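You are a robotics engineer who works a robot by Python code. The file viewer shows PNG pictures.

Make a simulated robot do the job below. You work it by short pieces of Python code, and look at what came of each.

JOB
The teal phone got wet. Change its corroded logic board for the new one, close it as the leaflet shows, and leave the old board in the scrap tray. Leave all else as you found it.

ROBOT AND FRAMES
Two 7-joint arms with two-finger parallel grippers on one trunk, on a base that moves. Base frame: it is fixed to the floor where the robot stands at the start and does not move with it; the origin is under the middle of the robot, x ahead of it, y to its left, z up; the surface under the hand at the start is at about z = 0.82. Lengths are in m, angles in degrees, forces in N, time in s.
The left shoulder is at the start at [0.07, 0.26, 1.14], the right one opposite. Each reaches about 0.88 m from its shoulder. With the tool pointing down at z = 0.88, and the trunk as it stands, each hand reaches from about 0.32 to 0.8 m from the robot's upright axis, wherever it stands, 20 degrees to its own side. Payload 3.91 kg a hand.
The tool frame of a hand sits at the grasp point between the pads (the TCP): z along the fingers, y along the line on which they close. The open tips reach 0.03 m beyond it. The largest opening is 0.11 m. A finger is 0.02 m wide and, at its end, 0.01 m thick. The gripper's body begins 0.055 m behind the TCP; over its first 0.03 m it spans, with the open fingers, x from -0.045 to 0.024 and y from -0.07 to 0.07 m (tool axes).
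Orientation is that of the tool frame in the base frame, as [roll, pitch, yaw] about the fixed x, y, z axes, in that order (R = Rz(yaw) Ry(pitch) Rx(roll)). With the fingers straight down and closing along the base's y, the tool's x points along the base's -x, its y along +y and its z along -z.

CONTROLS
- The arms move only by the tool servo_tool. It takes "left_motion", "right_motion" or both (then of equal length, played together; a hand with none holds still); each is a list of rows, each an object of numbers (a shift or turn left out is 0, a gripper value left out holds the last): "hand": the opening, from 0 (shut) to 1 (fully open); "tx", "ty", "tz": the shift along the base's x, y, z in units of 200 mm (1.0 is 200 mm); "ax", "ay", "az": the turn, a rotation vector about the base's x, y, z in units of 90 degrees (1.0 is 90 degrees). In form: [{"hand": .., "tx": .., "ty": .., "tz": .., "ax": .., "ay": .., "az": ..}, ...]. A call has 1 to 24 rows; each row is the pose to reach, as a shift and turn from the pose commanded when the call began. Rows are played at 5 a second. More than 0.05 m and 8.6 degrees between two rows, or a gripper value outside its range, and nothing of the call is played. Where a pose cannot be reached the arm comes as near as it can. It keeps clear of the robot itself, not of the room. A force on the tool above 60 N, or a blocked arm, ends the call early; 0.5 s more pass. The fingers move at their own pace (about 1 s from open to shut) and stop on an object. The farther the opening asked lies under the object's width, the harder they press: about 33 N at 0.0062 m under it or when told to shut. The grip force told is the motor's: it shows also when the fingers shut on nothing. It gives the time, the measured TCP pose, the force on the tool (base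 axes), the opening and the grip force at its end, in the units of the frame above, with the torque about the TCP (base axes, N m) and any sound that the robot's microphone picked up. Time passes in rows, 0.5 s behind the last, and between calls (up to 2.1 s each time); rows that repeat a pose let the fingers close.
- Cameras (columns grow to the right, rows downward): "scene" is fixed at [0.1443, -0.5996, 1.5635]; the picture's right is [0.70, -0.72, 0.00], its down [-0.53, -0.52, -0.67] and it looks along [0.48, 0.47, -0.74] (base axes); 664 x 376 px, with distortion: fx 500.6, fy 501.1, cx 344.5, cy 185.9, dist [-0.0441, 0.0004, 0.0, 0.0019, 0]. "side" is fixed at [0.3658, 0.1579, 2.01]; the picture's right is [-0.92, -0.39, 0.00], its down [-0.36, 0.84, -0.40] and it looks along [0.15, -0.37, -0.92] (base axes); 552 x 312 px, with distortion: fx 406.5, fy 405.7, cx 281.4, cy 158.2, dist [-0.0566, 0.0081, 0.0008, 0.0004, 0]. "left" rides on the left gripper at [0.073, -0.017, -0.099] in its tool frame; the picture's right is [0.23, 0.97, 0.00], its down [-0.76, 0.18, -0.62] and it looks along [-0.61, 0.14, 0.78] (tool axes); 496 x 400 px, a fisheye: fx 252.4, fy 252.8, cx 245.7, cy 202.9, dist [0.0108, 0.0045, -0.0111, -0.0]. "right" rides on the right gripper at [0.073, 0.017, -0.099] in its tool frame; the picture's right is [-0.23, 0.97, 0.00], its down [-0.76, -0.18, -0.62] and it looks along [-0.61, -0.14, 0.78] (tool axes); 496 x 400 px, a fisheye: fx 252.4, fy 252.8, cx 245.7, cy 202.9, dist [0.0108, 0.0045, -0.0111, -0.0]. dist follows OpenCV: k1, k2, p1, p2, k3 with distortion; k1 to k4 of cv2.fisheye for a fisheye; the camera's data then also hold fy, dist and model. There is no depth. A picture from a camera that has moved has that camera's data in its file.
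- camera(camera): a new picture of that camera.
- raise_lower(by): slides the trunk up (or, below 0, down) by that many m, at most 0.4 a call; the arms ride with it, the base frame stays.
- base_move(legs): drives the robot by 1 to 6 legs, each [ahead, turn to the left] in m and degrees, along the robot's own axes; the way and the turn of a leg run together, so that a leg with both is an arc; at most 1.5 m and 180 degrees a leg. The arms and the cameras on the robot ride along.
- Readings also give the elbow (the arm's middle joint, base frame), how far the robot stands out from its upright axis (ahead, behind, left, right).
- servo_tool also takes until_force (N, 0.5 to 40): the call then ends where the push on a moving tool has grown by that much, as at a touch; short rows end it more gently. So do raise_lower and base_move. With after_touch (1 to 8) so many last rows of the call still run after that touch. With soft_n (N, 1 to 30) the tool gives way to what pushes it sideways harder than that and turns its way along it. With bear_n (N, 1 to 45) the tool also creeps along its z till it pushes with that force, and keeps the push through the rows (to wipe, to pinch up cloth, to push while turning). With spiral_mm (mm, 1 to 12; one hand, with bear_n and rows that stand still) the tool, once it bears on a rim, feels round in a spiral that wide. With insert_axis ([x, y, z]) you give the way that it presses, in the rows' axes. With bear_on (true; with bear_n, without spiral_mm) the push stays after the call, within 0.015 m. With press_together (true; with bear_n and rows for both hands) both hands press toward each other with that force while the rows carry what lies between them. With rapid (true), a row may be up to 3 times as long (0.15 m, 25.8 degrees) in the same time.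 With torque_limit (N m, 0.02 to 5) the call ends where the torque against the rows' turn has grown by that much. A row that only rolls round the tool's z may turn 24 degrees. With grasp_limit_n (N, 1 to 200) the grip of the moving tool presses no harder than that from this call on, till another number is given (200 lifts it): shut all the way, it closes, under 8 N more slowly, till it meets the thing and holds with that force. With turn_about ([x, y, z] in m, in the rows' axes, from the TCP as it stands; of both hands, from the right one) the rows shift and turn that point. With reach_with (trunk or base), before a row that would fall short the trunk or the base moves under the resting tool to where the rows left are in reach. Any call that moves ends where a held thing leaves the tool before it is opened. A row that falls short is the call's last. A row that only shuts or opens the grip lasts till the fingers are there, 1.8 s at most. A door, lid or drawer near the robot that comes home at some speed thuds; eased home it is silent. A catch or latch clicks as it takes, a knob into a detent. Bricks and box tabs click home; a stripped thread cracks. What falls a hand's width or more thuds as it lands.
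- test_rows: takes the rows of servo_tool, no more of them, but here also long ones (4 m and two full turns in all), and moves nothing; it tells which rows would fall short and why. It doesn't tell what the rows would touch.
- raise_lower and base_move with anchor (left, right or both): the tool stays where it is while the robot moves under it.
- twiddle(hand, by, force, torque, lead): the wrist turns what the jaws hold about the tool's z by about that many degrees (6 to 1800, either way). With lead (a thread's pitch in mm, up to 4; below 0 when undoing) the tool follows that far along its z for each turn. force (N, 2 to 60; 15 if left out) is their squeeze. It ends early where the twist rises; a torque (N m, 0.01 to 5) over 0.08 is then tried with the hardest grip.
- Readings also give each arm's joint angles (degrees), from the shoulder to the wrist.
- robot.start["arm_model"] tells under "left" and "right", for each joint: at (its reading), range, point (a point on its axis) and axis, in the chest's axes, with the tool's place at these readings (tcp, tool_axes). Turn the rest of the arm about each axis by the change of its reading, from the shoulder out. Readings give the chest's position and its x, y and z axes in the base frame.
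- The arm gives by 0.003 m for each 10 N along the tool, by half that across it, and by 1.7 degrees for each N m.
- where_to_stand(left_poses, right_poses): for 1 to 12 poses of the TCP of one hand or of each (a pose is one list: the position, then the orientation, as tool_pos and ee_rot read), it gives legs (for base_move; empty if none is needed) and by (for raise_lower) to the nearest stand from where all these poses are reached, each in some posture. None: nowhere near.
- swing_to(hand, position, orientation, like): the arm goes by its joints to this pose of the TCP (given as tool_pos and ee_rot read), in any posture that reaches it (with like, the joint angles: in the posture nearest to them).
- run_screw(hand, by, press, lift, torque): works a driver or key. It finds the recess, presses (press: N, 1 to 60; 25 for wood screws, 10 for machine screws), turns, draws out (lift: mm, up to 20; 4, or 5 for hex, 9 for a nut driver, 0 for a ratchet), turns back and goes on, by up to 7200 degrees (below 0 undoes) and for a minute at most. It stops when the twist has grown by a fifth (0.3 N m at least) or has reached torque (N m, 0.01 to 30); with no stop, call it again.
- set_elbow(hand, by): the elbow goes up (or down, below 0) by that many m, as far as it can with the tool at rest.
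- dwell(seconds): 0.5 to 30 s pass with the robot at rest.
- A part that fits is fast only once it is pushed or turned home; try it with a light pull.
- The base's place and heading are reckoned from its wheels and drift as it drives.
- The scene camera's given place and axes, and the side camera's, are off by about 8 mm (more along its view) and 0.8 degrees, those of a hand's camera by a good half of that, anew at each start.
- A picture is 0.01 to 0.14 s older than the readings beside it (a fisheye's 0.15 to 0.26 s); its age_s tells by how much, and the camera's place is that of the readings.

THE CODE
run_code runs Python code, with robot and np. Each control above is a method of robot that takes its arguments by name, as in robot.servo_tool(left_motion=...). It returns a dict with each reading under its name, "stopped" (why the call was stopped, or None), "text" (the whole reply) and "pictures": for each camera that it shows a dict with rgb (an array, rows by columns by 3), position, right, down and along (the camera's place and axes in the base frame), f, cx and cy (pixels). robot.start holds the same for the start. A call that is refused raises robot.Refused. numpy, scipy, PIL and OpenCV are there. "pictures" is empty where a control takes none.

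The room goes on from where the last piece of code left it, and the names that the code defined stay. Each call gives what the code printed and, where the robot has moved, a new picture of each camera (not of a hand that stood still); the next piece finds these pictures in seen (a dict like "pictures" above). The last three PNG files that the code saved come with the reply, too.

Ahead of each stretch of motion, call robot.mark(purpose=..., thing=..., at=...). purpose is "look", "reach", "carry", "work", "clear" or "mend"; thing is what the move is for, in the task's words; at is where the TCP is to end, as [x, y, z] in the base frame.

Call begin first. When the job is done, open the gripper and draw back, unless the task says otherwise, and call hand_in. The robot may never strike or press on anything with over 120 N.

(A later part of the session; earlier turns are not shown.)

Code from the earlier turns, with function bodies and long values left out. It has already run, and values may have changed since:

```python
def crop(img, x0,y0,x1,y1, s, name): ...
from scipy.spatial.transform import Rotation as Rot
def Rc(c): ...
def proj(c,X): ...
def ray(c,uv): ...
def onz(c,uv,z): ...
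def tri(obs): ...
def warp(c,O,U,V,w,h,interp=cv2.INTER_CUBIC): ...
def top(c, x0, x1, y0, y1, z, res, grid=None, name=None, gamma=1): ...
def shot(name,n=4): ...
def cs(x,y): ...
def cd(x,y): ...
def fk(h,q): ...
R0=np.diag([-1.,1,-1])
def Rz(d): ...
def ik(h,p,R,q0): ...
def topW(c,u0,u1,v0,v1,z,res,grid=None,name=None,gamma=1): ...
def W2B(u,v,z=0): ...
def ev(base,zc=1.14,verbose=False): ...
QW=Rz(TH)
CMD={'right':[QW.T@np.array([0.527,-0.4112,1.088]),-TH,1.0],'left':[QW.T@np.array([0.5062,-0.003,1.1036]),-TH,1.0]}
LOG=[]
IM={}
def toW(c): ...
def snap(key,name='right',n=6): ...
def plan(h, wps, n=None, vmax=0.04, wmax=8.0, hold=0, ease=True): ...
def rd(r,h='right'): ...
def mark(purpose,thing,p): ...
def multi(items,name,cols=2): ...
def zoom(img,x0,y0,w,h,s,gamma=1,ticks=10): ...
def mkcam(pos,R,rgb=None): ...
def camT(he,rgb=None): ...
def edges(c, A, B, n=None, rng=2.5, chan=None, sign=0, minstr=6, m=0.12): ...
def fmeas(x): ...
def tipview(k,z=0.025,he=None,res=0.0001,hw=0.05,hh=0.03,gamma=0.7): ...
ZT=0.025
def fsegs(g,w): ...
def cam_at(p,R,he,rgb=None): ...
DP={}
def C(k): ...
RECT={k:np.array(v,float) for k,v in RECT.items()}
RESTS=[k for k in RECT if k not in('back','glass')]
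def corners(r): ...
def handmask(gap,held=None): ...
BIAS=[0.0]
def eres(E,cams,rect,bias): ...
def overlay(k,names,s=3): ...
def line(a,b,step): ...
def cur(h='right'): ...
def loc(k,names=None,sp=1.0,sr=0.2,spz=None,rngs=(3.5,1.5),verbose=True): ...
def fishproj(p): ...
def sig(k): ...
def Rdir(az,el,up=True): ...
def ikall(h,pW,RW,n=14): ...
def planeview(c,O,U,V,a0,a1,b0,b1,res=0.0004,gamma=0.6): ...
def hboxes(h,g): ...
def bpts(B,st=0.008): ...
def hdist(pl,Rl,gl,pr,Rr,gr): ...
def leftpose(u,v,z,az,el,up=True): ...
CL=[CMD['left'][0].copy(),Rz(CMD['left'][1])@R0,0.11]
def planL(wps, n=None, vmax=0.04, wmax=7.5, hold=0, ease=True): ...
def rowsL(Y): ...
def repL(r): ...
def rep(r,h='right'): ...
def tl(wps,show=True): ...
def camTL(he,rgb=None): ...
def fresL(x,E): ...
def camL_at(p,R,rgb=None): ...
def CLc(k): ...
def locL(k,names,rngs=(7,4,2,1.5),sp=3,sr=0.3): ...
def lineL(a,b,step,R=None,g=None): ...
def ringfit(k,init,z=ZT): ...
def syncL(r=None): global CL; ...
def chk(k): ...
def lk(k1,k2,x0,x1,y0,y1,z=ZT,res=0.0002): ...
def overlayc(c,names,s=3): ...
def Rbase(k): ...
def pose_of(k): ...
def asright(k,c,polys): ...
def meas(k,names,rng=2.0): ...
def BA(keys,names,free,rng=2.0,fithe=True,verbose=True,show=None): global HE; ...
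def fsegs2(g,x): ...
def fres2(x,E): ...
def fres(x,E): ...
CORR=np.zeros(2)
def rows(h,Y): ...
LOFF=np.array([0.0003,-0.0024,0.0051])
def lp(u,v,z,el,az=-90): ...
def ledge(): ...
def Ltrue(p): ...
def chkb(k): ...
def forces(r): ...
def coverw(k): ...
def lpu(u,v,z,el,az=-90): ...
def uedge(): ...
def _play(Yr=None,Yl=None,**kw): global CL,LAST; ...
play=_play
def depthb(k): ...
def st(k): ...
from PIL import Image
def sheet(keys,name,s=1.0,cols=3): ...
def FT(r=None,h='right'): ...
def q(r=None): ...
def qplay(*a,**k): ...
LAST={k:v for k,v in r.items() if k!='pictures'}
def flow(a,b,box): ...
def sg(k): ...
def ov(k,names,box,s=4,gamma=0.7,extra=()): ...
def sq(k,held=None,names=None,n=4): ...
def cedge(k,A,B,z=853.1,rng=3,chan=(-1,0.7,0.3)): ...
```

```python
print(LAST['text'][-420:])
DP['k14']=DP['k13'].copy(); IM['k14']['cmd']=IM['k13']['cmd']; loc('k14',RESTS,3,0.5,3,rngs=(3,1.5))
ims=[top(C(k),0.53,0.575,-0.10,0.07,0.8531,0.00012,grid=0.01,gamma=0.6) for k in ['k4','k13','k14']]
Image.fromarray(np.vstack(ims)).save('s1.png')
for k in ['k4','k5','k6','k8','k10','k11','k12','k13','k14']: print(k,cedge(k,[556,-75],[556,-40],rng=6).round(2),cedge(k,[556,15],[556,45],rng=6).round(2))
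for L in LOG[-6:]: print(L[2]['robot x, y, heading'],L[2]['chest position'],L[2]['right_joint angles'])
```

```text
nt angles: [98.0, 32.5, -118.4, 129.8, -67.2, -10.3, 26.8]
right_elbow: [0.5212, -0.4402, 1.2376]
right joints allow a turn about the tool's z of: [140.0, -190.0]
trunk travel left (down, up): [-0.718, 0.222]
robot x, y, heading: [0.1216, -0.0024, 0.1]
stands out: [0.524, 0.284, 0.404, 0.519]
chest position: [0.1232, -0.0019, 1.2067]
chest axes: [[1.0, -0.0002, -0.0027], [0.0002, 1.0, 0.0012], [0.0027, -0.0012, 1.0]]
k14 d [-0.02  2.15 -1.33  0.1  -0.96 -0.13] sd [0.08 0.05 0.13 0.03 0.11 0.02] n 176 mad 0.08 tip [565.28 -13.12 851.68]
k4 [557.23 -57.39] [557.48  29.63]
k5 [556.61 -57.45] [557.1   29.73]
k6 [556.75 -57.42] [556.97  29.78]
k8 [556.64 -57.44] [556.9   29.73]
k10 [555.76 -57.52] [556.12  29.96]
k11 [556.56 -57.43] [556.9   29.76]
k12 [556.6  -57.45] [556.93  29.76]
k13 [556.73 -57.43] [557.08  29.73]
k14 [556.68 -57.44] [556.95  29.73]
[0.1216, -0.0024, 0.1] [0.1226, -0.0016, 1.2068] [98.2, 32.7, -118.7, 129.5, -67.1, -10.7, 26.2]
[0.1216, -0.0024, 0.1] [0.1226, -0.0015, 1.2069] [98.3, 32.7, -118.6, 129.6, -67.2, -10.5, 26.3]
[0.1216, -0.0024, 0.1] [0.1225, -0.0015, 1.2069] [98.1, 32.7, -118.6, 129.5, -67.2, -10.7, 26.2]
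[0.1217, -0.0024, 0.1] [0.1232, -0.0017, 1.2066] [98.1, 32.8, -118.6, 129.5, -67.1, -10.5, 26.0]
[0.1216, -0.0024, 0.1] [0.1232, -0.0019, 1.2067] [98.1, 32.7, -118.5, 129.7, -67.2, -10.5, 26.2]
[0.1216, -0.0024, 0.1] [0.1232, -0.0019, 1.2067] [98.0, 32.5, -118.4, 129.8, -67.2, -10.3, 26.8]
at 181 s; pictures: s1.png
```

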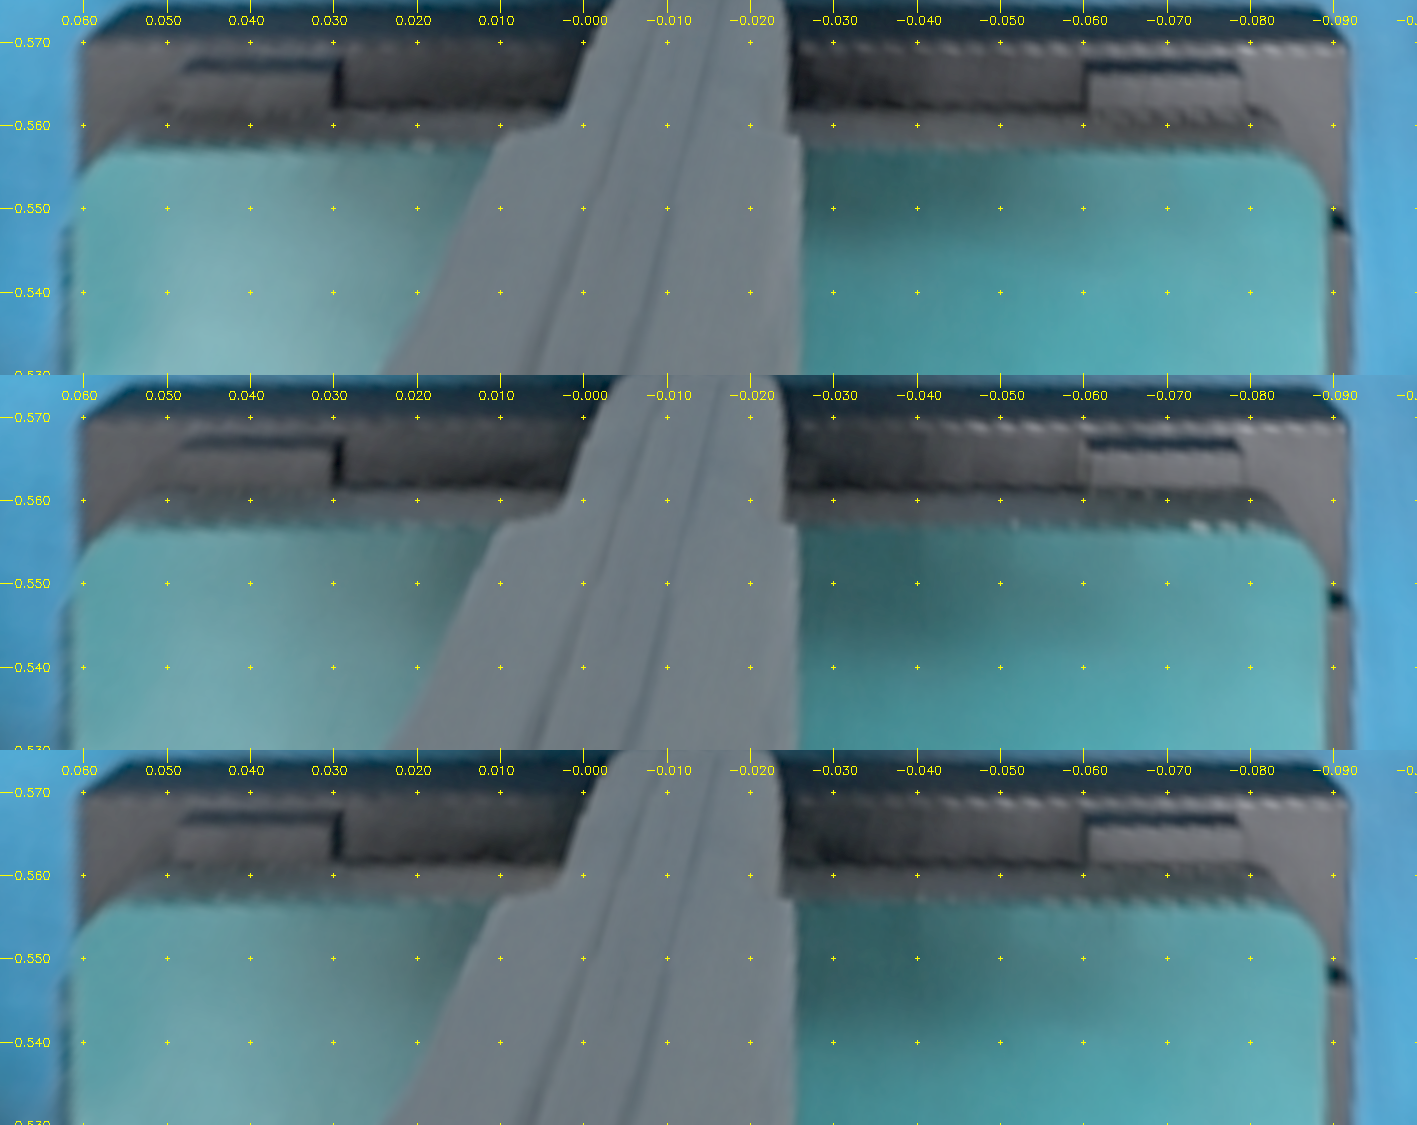

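```python
def sq(k,held=None,names=None,n=4,like=None):
    c=snap(k,n=n); IM[k]['held']=held
    if like: IM[k]['cmd']=[IM[like]['cmd'][0],IM[k]['cmd'][1],IM[k]['cmd'][2]]; DP[k]=DP[like].copy()
    a=loc(k,names or RESTS,spz=4,sp=3,sr=0.6,verbose=False,rngs=(5,2.5,1.5)); print('  ',k,'tip',(a*1000).round(2),DP[k][3:].round(2)); return a*1000
CORR[:]=(0,-0.5)
Y=line(cur(),[0.5595,-0.0157,0.8775,180,0.001],0.002); r=qplay(np.vstack([Y,Y[-1:],Y[-1:],Y[-1:]])); sq('k15',like='k14')
for i,v in enumerate([-0.0172,-0.0187]):
    r=qplay(np.array([[0.5595,v,0.8775,180,0.001]]*4)); sq('k%d'%(16+i),like='k%d'%(15+i))
```

```text
t182.6 cmd [559.5 -15.7 877.5] read [565.4 -14.7 875.9] F [ 7.6 -0.1  0.9] T [-0.   -0.23  0.  ] gap 0.0 G 11.7 FL [0.  0.1 0.1] 
   k15 tip [565.53 -14.33 851.57] [0.02 0.02 0.12]
t183.5 cmd [559.5 -17.2 877.5] read [563.5 -15.4 876.9] F [8.1 0.1 0.7] T [-0.01 -0.22 -0.01] gap 0.0 G 11.5 FL [-0.1 -0.   0. ] 
   k16 tip [565.53 -15.61 851.56] [0.   0.01 0.12]
t184.4 cmd [559.5 -18.7 877.5] read [564.5 -17.5 877.6] F [ 8.  -0.1  0.9] T [-0.01 -0.24  0.02] gap 0.0 G 11.2 FL [-0.  -0.1 -0.2] 
   k17 tip [565.48 -16.88 851.49] [0.01 0.01 0.13]
at 184 s; pictures: scene, right, side
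```

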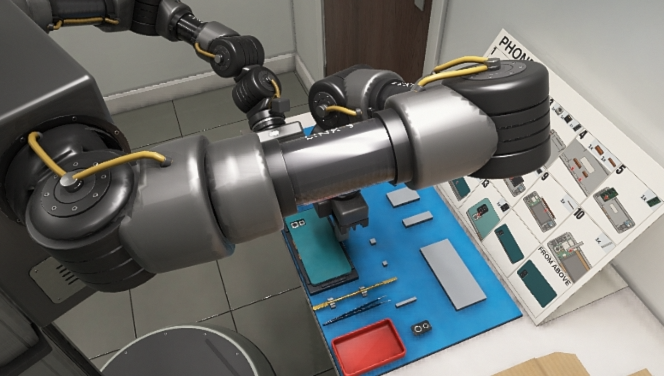

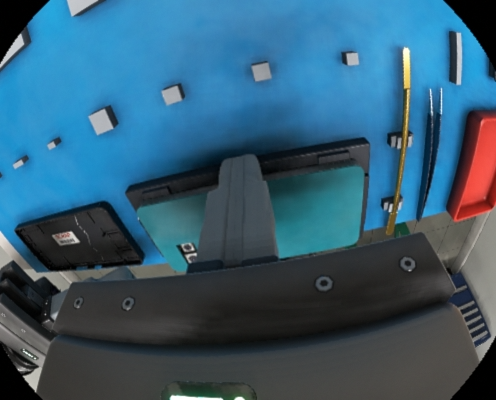

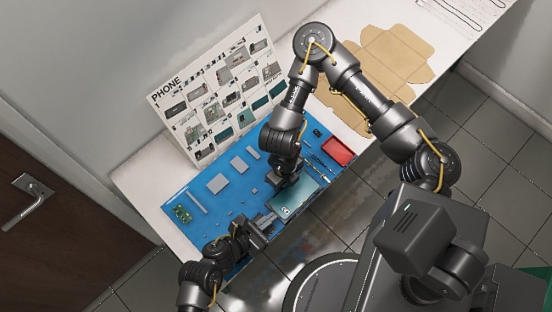

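```python
mark('look','back cover of the teal phone',[0.5605,-0.0157,0.8778])
r=qplay(np.array([[0.5600,-0.0187,0.8778,184,0.001]]+[[0.5603,-0.0187,0.8778,188,0.001]]*4)); sq('k18',like='k17')
for i,v in enumerate([-0.0172,-0.0157]):
    r=qplay(np.array([[0.5603,v,0.8778,188,0.001]]*4)); sq('k%d'%(19+i),like='k%d'%(18+i))
```

```text
t185.5 cmd [560.3 -18.7 877.8] read [564.7 -17.8 877.6] F [ 7.1 -0.5  0.8] T [ 0.   -0.22 -0.04] gap 0.0 G 11.5 FL [ 0.2 -0.2  0.2] 
   k18 tip [565.72 -17.39 851.79] [-0.22  0.52 -0.36]
t186.4 cmd [560.3 -17.2 877.8] read [564.9 -17.1 877.6] F [ 5.4 -3.2  1.6] T [-0.05 -0.13  0.02] gap 0.0 G 12.1 FL [0.3 0.1 0.1] 
   k19 tip [565.76 -16.9  851.77] [-0.44  0.62 -0.33]
t187.3 cmd [560.3 -15.7 877.8] read [566.  -17.1 876. ] F [ 5.  -3.3  1. ] T [-0.07 -0.16  0.04] gap 0.0 G 11.7 FL [0.2 0.2 0.2] 
   k20 tip [565.77 -15.79 851.68] [-0.48  0.55 -0.31]
at 187 s; pictures: scene, right, side
```

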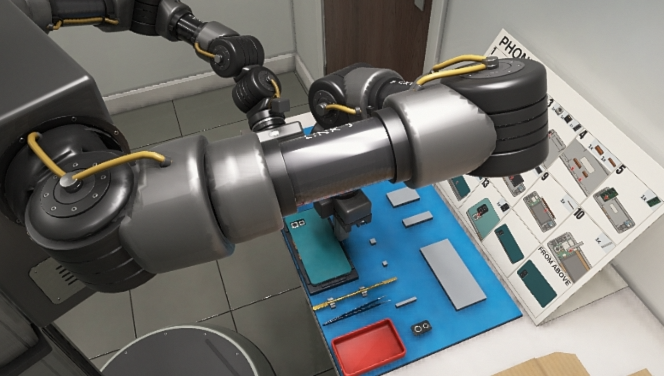

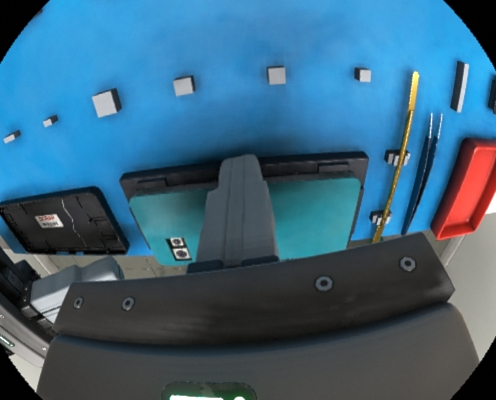

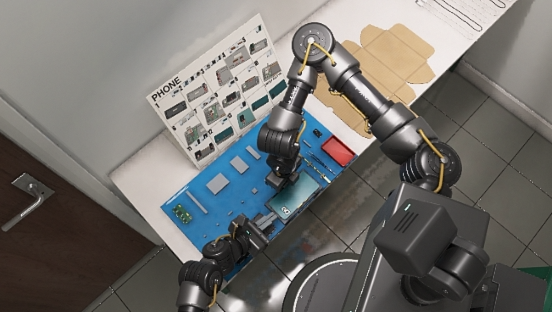

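```python
mark('reach','back cover of the teal phone',[0.5202,-0.0145,0.8776])
w=[(*lpu(516,76,868,45),0.0),(*lpu(522,66,856,58),0.0),(*lpu(522,62.5,850.3,58),0.0)]
Yl=planL(w,n=15,hold=2)
CORR[:]=(0.3,-0.3)
Yr=plan('right',[(0.567,-0.0157,0.879,187,0.001),(0.565,-0.0157,0.888,176,0.01),(0.53,-0.016,0.890,115,0.07),(0.5202,-0.016,0.882,95,0.080)],n=15,hold=2)
Yl=Yl+[Yl[-1]]*(len(Yr)-len(Yl))
for y,l in zip(Yr,Yl):
    print((y[:3]*1000).round(1),round(y[3]),round(y[4]*1000),((l[0]+LOFF+l[1][:,0]*0.0096+l[1][:,2]*0.030)*1000).round(1),((l[0]+LOFF-l[1][:,0]*0.0096+l[1][:,2]*0.030)*1000).round(1),round(hdist(l[0],l[1],l[2],y[:3],Rz(y[3])@R0,y[4]),1))
p,R=lpu(522,60,850,58); print(hdist(p,R,0,np.array([0.5202,-0.0145,0.8776]),Rz(95)@R0,0.074),hdist(p,R,0,np.array([0.5202,-0.0145,0.90]),Rz(95)@R0,0.074),hdist(p,R,0,np.array([0.5202,-0.0145,0.8776]),Rz(85)@R0,0.074))
```

```text
[567.  -15.7 879.3] 187 1 [507.   76.4 887. ] [507.   85.6 870.1] 67.2
[566.4 -15.7 883.8] 182 4 [508.   76.5 884.8] [508.   86.2 868.2] 71.5
[565.  -15.7 888. ] 176 10 [509.2  76.5 882.3] [509.2  86.8 866.1] 76.3
[563.1 -15.7 888.4] 170 16 [510.5  76.5 879.6] [510.5  87.5 863.8] 77.6
[560.  -15.7 888.9] 163 23 [511.9  76.5 876.6] [511.9  88.1 861.3] 74.6
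[555.8 -15.8 889.3] 155 31 [513.4  76.4 873.4] [513.4  88.7 858.7] 64.4
[550.7 -15.8 889.6] 147 40 [514.9  76.2 870.2] [514.9  89.2 856.2] 55.1
[545.1 -15.9 889.8] 139 49 [516.5  75.9 867.1] [516.5  89.7 853.7] 47.5
[539.5 -16.  889.9] 131 57 [518.2  74.5 864.1] [518.2  89.1 851.7] 39.5
[534.6 -16.  890. ] 123 64 [519.9  72.3 861.5] [519.9  87.7 850. ] 32.7
[530.6 -16.  890. ] 116 69 [521.1  69.9 859.2] [521.1  85.8 848.5] 28.0
[527.4 -16.  889.2] 110 73 [521.8  67.6 857.3] [521.8  83.8 847. ] 23.3
[524.7 -16.  887. ] 104 76 [522.   65.7 855.7] [522.   81.9 845.5] 21.6
[522.3 -16.  884.4] 100 78 [522.   64.  853.2] [522.   80.3 843. ] 21.4
[520.2 -16.  882. ] 95 80 [522.   62.5 850.3] [522.   78.8 840.1] 21.5
[520.2 -16.  882. ] 95 80 [522.   62.5 850.3] [522.   78.8 840.1] 21.5
[520.2 -16.  882. ] 95 80 [522.   62.5 850.3] [522.   78.8 840.1] 21.5
19.771127639175962 16.28286273164511 21.70535735973597
at 187 s; pictures: none, as the robot has not moved
```

```python
r=play(Yr,Yl)
p,R=lpu(522,50.5,849,58)
Yl=lineL(CL[0],p,0.002); Yl+=[Yl[-1]]*2
Y=np.array([[0.5202,-0.016,0.8805,95,0.080]]*len(Yl))
r=play(Y,Yl); sq('m0',(-0.1,-0.045,-0.06,-0.03))
print(coverw('m0'))
```

```text
r t 190.8 W [522.5 -13.6 879.8] cmd [520.2 -16.  882. ] 95.0 rot [-0.3 -1.  94.9] F [ 0.5  0.  -0.4] T [-0.02, -0.03, 0.01] gap 0.08 grip 0.0
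L t 190.8 W [523.7  87.3 865.3] cmd [524.4  88.9 865.6] rot err [-0.2 -0.3  0.3] F [-0.1  1.3  3.8] gap 0.0002 q [80.7, 1.6, -100.8, 95.8, -49.5, 0.5, -111.1] elbow [0.43 0.44 1.14]
   mean L,R [0.2 1.5 2.4] [-0.4  0.1 -0.1]
r t 193.4 W [522.5 -15.1 878.1] cmd [520.2 -16.  880.5] 95.0 rot [-0.3 -0.9 95.1] F [-0.2  0.2 -0.4] T [0.03, -0.03, -0.02] gap 0.08 grip 0.0
L t 193.4 W [525.8  85.1 866.5] cmd [524.4  76.9 864.3] rot err [1.  0.  0.2] F [-1.8 21.7  9.8] gap 0.0003 q [81.3, 0.2, -100.7, 94.9, -50.8, 0.7, -110.1] elbow [0.43 0.43 1.14]
   mean L,R [-2.  23.6  9.5] [ 0.3 -0.2 -0.2]
   m0 tip [523.45 -13.49 854.72] [ 1.04 -0.27  0.37]
(-34.47, nan, 'w', nan)
at 193 s; pictures: scene, right, left, side
```

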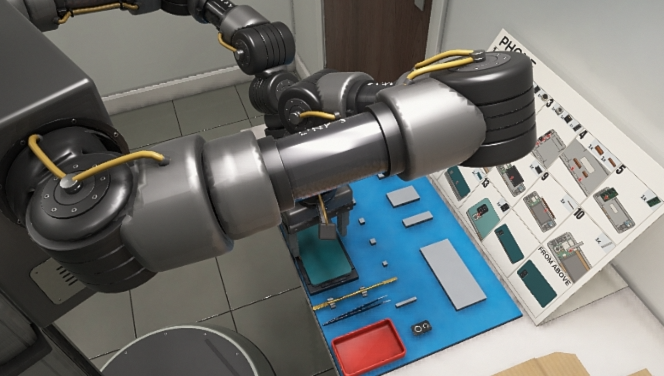

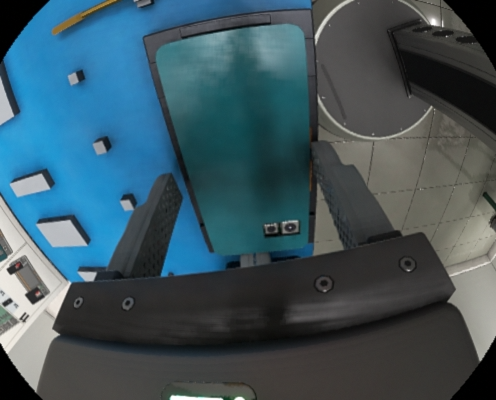

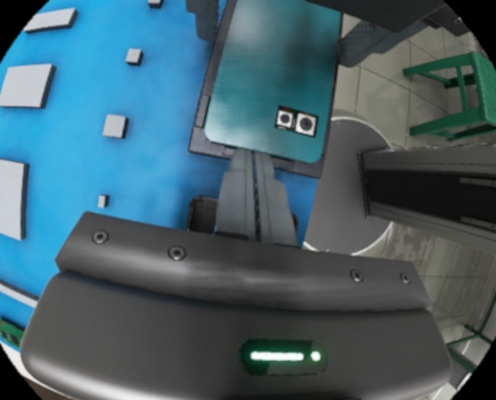

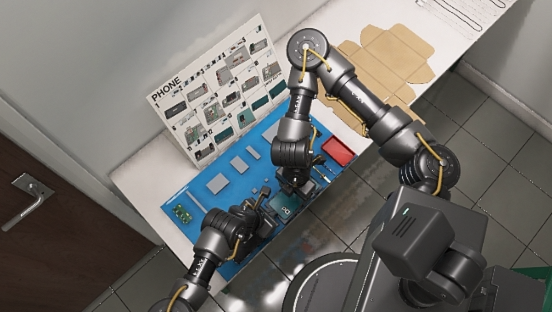

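```python
def loc2(k,names=None,starts=None,verbose=True):
    names=names or RESTS; best=None
    rd=IM[k]['read']; p,yaw,g=IM[k]['cmd']
    Rr=QW.T@Rot.from_euler('xyz',rd['right_ee_rot'],degrees=True).as_matrix(); rv=np.degrees(Rot.from_matrix(Rr@(Rz(yaw)@R0).T).as_rotvec())
    dp=QW.T@np.array(rd['right_tool_pos'])*1000-np.array([2.6,1.0,-0.8])-p*1000
    S=[np.r_[dp,rv],np.zeros(6),np.r_[dp,0,0,0],np.r_[0,0,0,rv]]+list(starts or [])
    for s0 in S:
        DP[k]=np.array(s0,float)
        try: tip=loc(k,names,sp=6,spz=6,sr=1.0,verbose=False,rngs=(4,2,1.2))
        except Exception: continue
        if tip is None: continue
        E=meas(k,names,1.2); e=np.concatenate(eres(E,{k:C(k)},RECT,BIAS[0])); sc=np.exp(-(e/0.35)**2).sum()
        if best is None or sc>best[0]: best=(sc,DP[k].copy(),tip,len(e))
    DP[k]=best[1]
    if verbose: print('  ',k,'tip',(best[2]*1000).round(2),'tilt',DP[k][3:].round(2),'score %.0f/%d'%(best[0],best[3]))
    return best[2]*1000
loc2('m0'); loc2('m0',RESTS+['back'])
Image.fromarray(ov('m0',RESTS+['back'],(0,0,380,300),3)).save('s1.png')
```

```text
   m0 tip [523.46 -13.5  854.71] tilt [ 1.05 -0.27  0.37] score 150/160
   m0 tip [523.9  -13.43 854.35] tilt [ 1.11 -0.28  0.39] score 204/247
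at 193 s; pictures: s1.png
```

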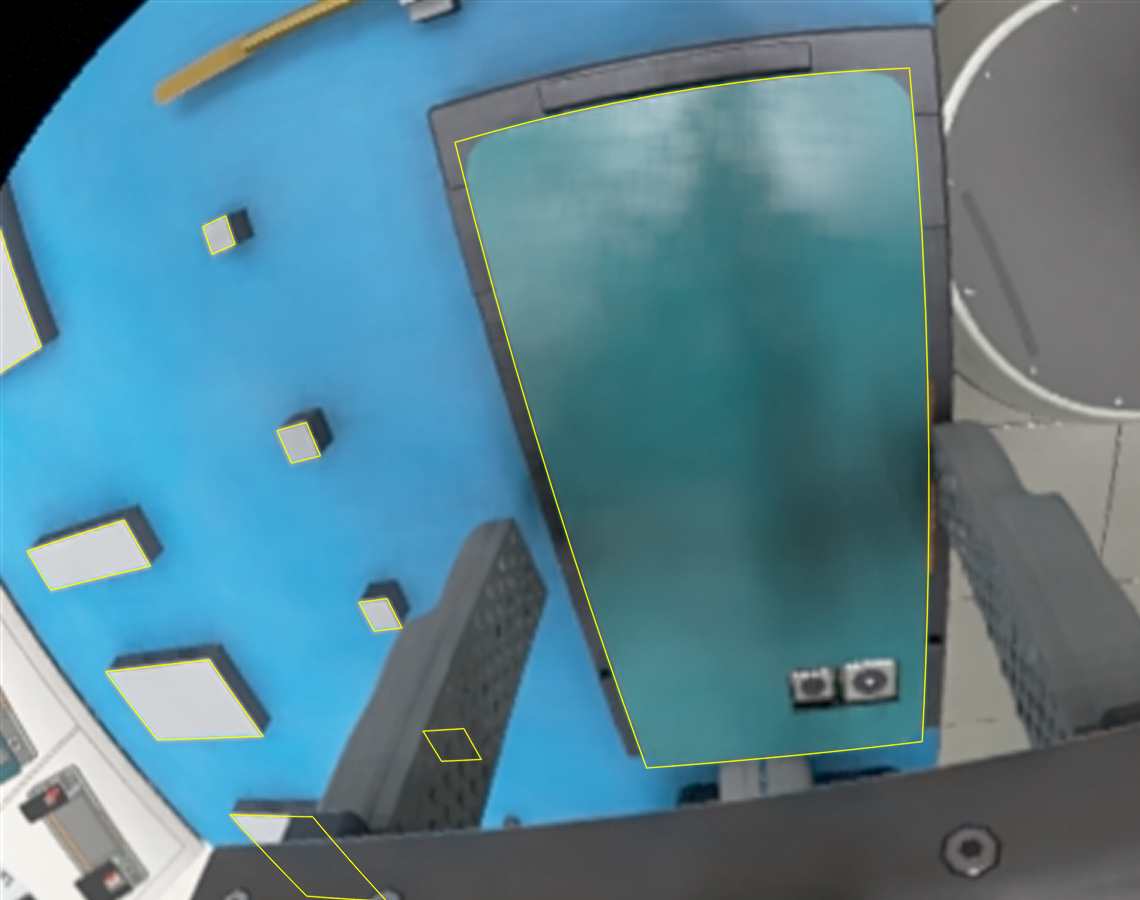

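```python
def cov(k,z=853.1,dv=(-38,-14)):
    # cover's long edges ahead of the fingers -> centre u, and the height of the tip over the cover's top from the apparent width
    p,R=pose_of(k); tip=(p+R@np.array([0,0,ZT]))*1000; cz=C(k)['position'][2]*1000
    a=cedge(k,[484.3,tip[1]+dv[0]],[484.3,tip[1]+dv[1]],z,rng=3); b=cedge(k,[556.3,tip[1]+dv[0]],[556.3,tip[1]+dv[1]],z,rng=3)
    w=b[0]-a[0]; zt=cz-(cz-z)*W0/w
    return round((a[0]+b[0])/2,2),round(w,2),'tip over cover',round(tip[2]-zt,2)
W0=71.9
for k in ['c0','c8','c2','c3','c4','c5','c6','b33','i0','h1']:
    try: loc(k,RESTS,spz=4,sp=3,sr=0.6,verbose=False); print(k,cov(k))
    except Exception as e: print(k,e)
loc2('m0'); print(cov('m0'))
def resync(k,corr=True):
    p,R=pose_of(k); tip=p+R@np.array([0,0,ZT]); old=CMD['right'][0].copy()
    CMD['right'][0]=tip+np.array([0,0,ZT])
    if corr: CORR[:]=-DP[k][3:5]
    print('   resync',((CMD['right'][0]-old)*1000).round(2),'corr',CORR.round(2))
```

```text
c0 (np.float64(520.55), np.float64(71.81), 'tip over cover', np.float64(0.47))
c8 (np.float64(520.47), np.float64(71.83), 'tip over cover', np.float64(0.38))
c2 (np.float64(520.5), np.float64(71.89), 'tip over cover', np.float64(-0.35))
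c3 (np.float64(520.43), np.float64(71.88), 'tip over cover', np.float64(-0.82))
c4 (np.float64(520.4), np.float64(71.8), 'tip over cover', np.float64(-1.21))
c5 (np.float64(520.42), np.float64(71.77), 'tip over cover', np.float64(-0.8))
c6 (np.float64(520.44), np.float64(71.88), 'tip over cover', np.float64(-0.54))
b33 (np.float64(520.13), np.float64(71.87), 'tip over cover', np.float64(-0.71))
i0 (np.float64(521.39), np.float64(73.17), 'tip over cover', np.float64(-2.17))
h1 (np.float64(521.46), np.float64(73.23), 'tip over cover', np.float64(-2.25))
   m0 tip [523.46 -13.5  854.71] tilt [ 1.05 -0.27  0.37] score 150/160
(np.float64(520.01), np.float64(71.61), 'tip over cover', np.float64(2.11))
at 193 s; pictures: none, as the robot has not moved
```

```python
resync('m0')
z=CMD['right'][0][2]-0.0024
Y=np.array([[0.5215,-0.0140,z+0.0024,95,0.079],[0.5201,-0.0145,z+0.0018,95,0.079],[0.5200,-0.0145,z+0.0008,95,0.079]]+[[0.5200,-0.0145,z,95,0.079]]*4)
r=qplay(Y); snap('m1',n=5); IM['m1']['held']=(-0.1,-0.045,-0.06,-0.03); loc2('m1'); print(cov('m1'))
```

```text
resync [ 3.26  2.5  -0.79] corr [-1.05  0.27]
t195.9 cmd [520.  -14.5 877.3] read [519.1 -15.3 876.5] F [ 0.1 -0.1 -0. ] T [-0.01  0.01  0.04] gap 79.9 G 0.0 FL [-1.5 21.9 10.5] 
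   m1 tip [520.01 -14.93 852.79] tilt [ 0.02  0.07 -0.12] score 139/149
(np.float64(520.02), np.float64(71.6), 'tip over cover', np.float64(0.21))
at 196 s; pictures: scene, side
```

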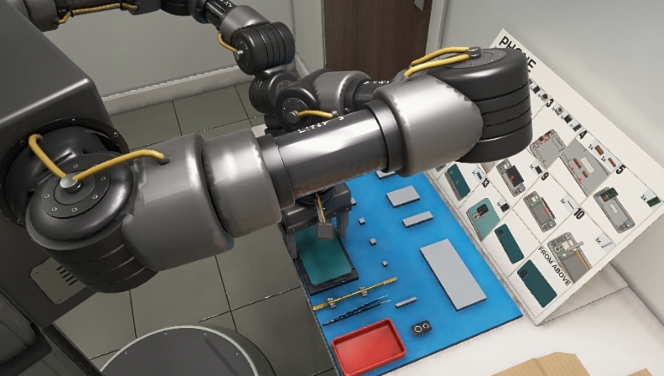

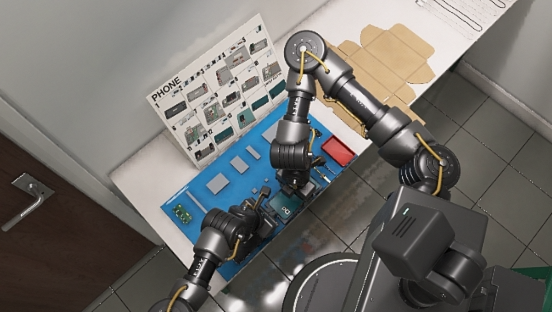

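```python
z=CMD['right'][0][2]-0.0005
r=qplay(np.array([[0.5200,-0.0145,z,95,0.079]]*3)); snap('m2',n=5); IM['m2']['held']=(-0.1,-0.045,-0.06,-0.03); a=loc2('m2'); print(cov('m2'))
if 852.0<a[2]<852.5:
    r=qplay(np.array([[0.5200,-0.0145,z,95,0.0]]*4),grasp_limit_n=14); snap('m3',n=5); IM['m3']['held']=(-0.1,-0.045,-0.06,-0.03); a=loc2('m3'); print(cov('m3'))
```

```text
t197.7 cmd [520.  -14.5 876.8] read [519.  -15.2 876.5] F [ 0.1 -0.1 -0.2] T [-0.03  0.02  0.01] gap 80.0 G 0.1 FL [-1.3 21.7 10.3] 
   m2 tip [519.8  -15.58 852.52] tilt [ 0.05  0.2  -0.08] score 138/148
(np.float64(519.97), np.float64(71.71), 'tip over cover', np.float64(-0.25))
at 198 s; pictures: scene, side
```

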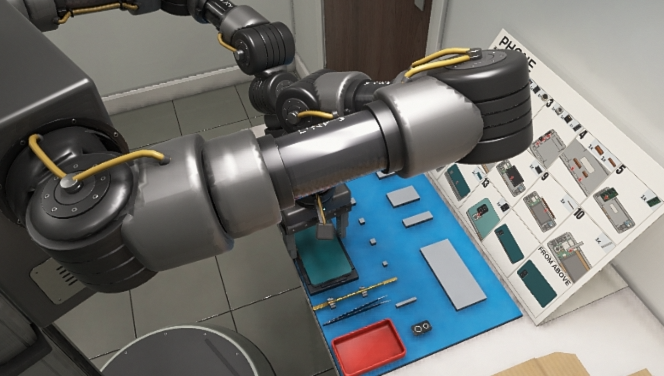

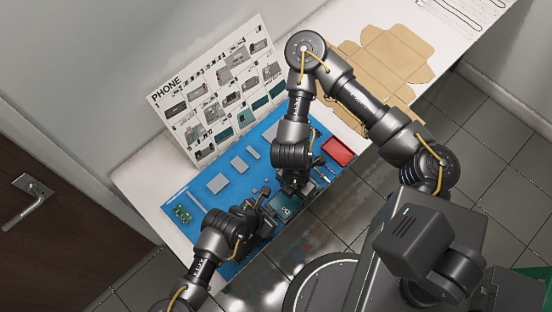

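```python
z=CMD['right'][0][2]-0.0002; CORR[:]=(0,-0.12)
r=qplay(np.array([[0.5201,-0.0145,z,95,0.079]]*2+[[0.5201,-0.0145,z,95,0.0]]*4),grasp_limit_n=14); snap('m3',n=5); IM['m3']['held']=(-0.1,-0.045,-0.06,-0.03); a=loc2('m3'); print(cov('m3'))
```

```text
t199.6 cmd [520.1 -14.5 876.6] read [518.6 -15.4 876.3] F [-0.2 -0.8  2. ] T [-0.01  0.02 -0.34] gap 73.1 G 11.7 FL [-1.2 21.2 10.3] 
   m3 tip [520.1  -15.42 851.97] tilt [-0.2  -0.06 -0.24] score 146/155
(np.float64(520.06), np.float64(71.54), 'tip over cover', np.float64(-0.51))
at 200 s; pictures: scene, right, side
```

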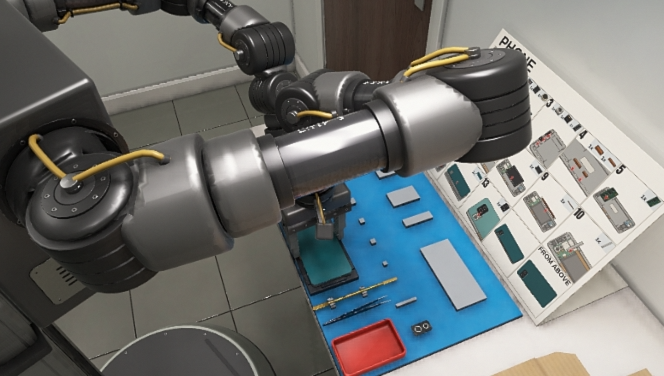

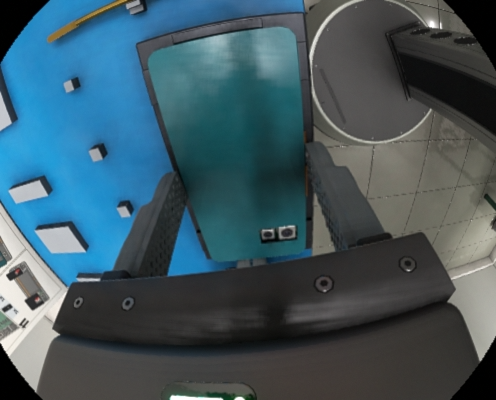

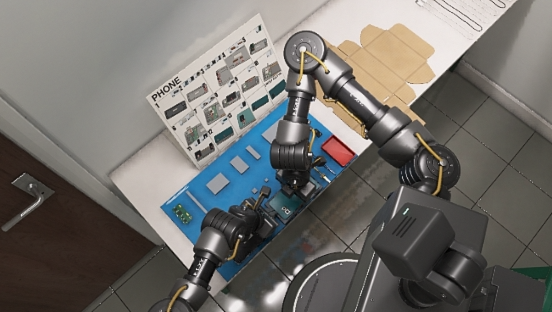

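```python
mark('work','back cover of the teal phone',[0.5201,-0.0145,0.883])
z0=CMD['right'][0][2]
for i,dz in enumerate([0.0016,0.0029,0.0042,0.0055,0.0068]):
    Y=line(cur(),[0.5201,-0.0145,z0+dz,95,0],0.0008); r=qplay(np.vstack([Y,Y[-1:],Y[-1:]])); k='m%d'%(4+i)
    snap(k,n=4); IM[k]['held']=(-0.1,-0.045,-0.06,-0.03); a=loc2(k,starts=[np.r_[(pose_of('m3')[0]-CMD['right'][0])*1000,0,0,0]]); print('     ',cov(k))
    if r['stopped'] or 'heard' in r['text'] or a[2]>853.0: break
```

```text
t200.8 cmd [520.1 -14.5 878.2] read [520.1 -17.7 878.2] F [ 0.1  0.9 -1.1] T [-0.02 -0.01 -0.01] gap 61.2 G 0.1 FL [-1.9 21.  10. ] stopped in row 4 (right hand): the held thing left the tool; the commanded pose is now the measured one
   > stopped in row 4 (right hand): the held thing left the tool; the commanded pose is now the measured one
   m4 tip [521.15 -17.46 853.29] tilt [-0.23 -0.16  0.18] score 160/172
      (np.float64(520.19), np.float64(71.3), 'tip over cover', np.float64(1.24))
at 202 s; pictures: scene, right, side
```

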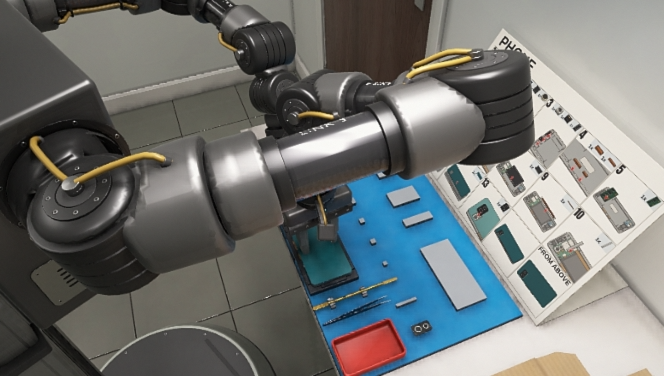

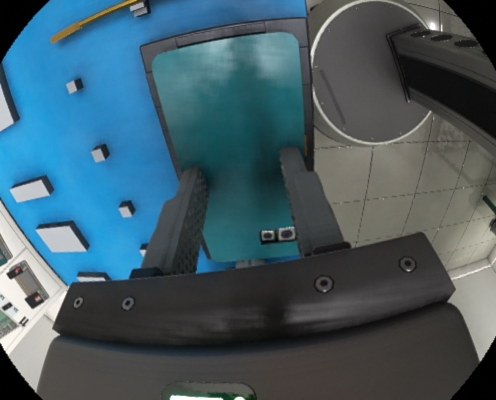

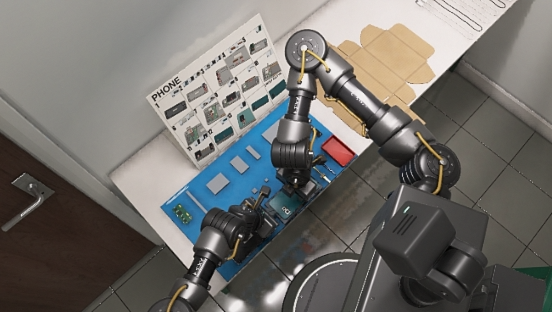

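```python
print(ringfit('j0',[(-0.5,-7.7,3.4),(-0.5,5.9,4.6)]))
r=robot.dwell(seconds=0.5); LAST={k:v for k,v in r.items() if k!='pictures'}; q(r)
snap('m5',n=4); loc2('m5',starts=[DP['m4']]); resync('m5'); CMD['right'][2]=0.0
CORR[:]=CORR+np.array([0,0.3])
p,R=lpu(522,60,850,58)
Y=plan('right',[(0.523,-0.018,0.883,99,0.001),(0.56,-0.022,0.887,170,0.001),(0.5685,-0.024,0.8795,188,0.001)],hold=2)
print([round(hdist(p,R,0,y[:3],Rz(y[3])@R0,y[4])) for y in Y])
```

```text
[array([-0.61, -7.68,  3.42]), array([-0.62,  5.88,  4.62])]
t204.0 cmd [520.1 -14.5 878.2] read [520.2 -18.2 878.3] F [ 0.1 -0.3  0.1] T [ 0.03  0.   -0.02] gap 0.3 G 25.3 FL [-0.4  3.8  3.1] 
   m5 tip [521.58 -17.76 853.28] tilt [-0.2  -0.2   0.33] score 174/186
   resync [ 1.48 -3.26  0.07] corr [0.2 0.2]
[19, 18, 17, 16, 16, 16, 12, 9, 9, 9, 11, 12, 15, 16, 18, 18, 18]
at 204 s; pictures: scene, right, side
```

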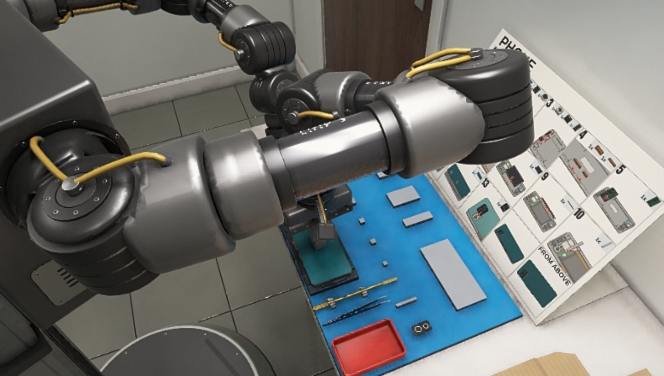

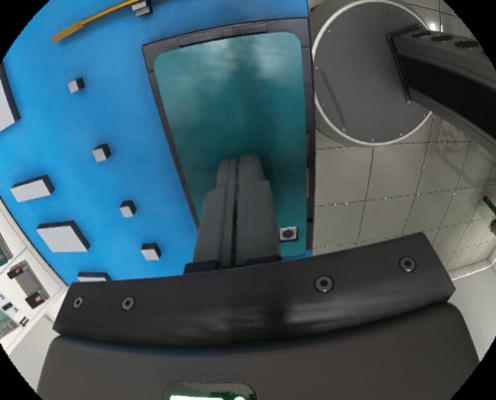

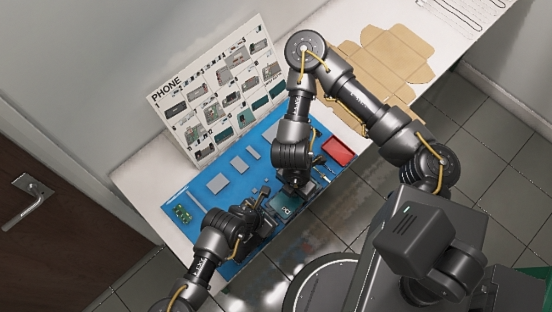

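```python
syncL()
mark('reach','back cover of the teal phone',[0.5685,-0.024,0.877])
Y=plan('right',[(0.523,-0.021,0.883,99,0.001),(0.56,-0.026,0.887,170,0.001),(0.5685,-0.025,0.879,188,0.001)],hold=3)
p0=CL[0].copy(); Yl=[(p0,CL[1],0.0)]*8+lineL(p0,p0+[0,-0.010,-0.001],0.0015)
r=play(Y,Yl); snap('n0',n=4); loc2('n0')
```

```text
r t 207.7 W [567.3 -23.6 877.6] cmd [568.5 -25.  879. ] 188.0 rot [  -0.1   -0.3 -171.6] F [-0.1 -0.5 -0.1] T [-0.01, 0.01, 0.01] gap 0.0003 grip 25.9
L t 207.7 W [527.   82.  869.5] cmd [526.5  73.8 867.4] rot err [ 0.5  0.  -0. ] F [-0.  19.  10.3] gap 0.0004 q [81.7, -0.6, -100.6, 94.5, -51.2, 0.6, -109.5] elbow [0.43 0.43 1.14]
   mean L,R [-0.3 18.5 10.1] [ 0.1  0.  -0.4]
   > heard: pop
   n0 tip [567.71 -22.99 853.78] tilt [0.15 0.33 0.37] score 149/180
at 208 s; pictures: scene, right, left, side
```

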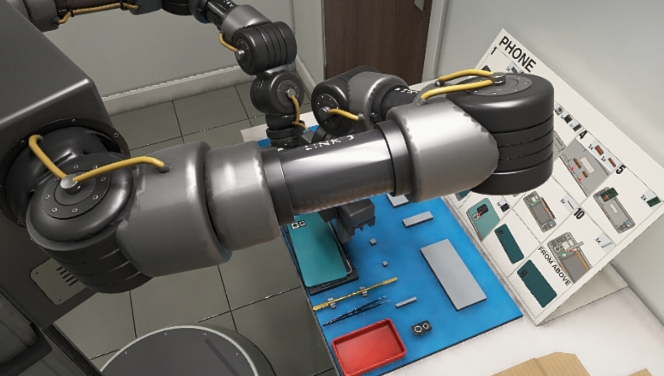

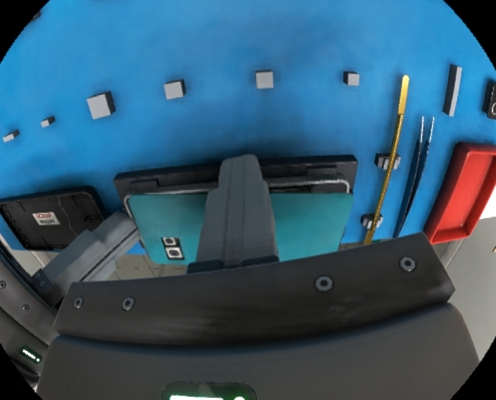

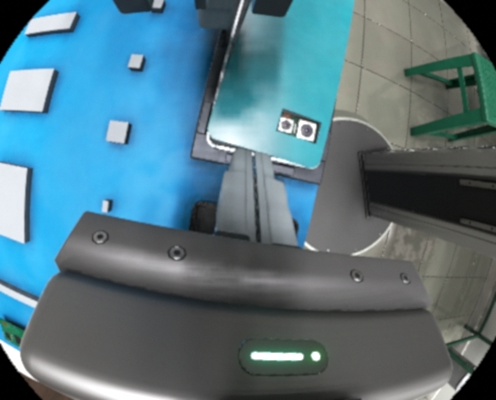

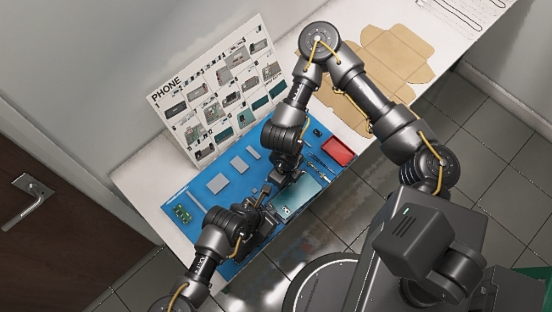

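```python
im=top(C('n0'),0.47,0.575,-0.11,0.08,0.8526,0.00014,grid=0.01,gamma=0.6); Image.fromarray(im).save('s1.png')
c=snap('l21','left',6)
Image.fromarray(zoom(c['rgb'],180,0,190,200,5,gamma=0.7,ticks=20)).save('s2.png')
Image.fromarray(zoom(IM['n0']['rgb'],90,140,290,140,4.5,gamma=0.6,ticks=20)).save('s3.png')
print(uedge(),ledge())
```

```text
[524.26461363  47.7269689  851.72938566] [524.20716584  64.1844808  841.84065463]
at 208 s; pictures: s1.png, s2.png, s3.png
```

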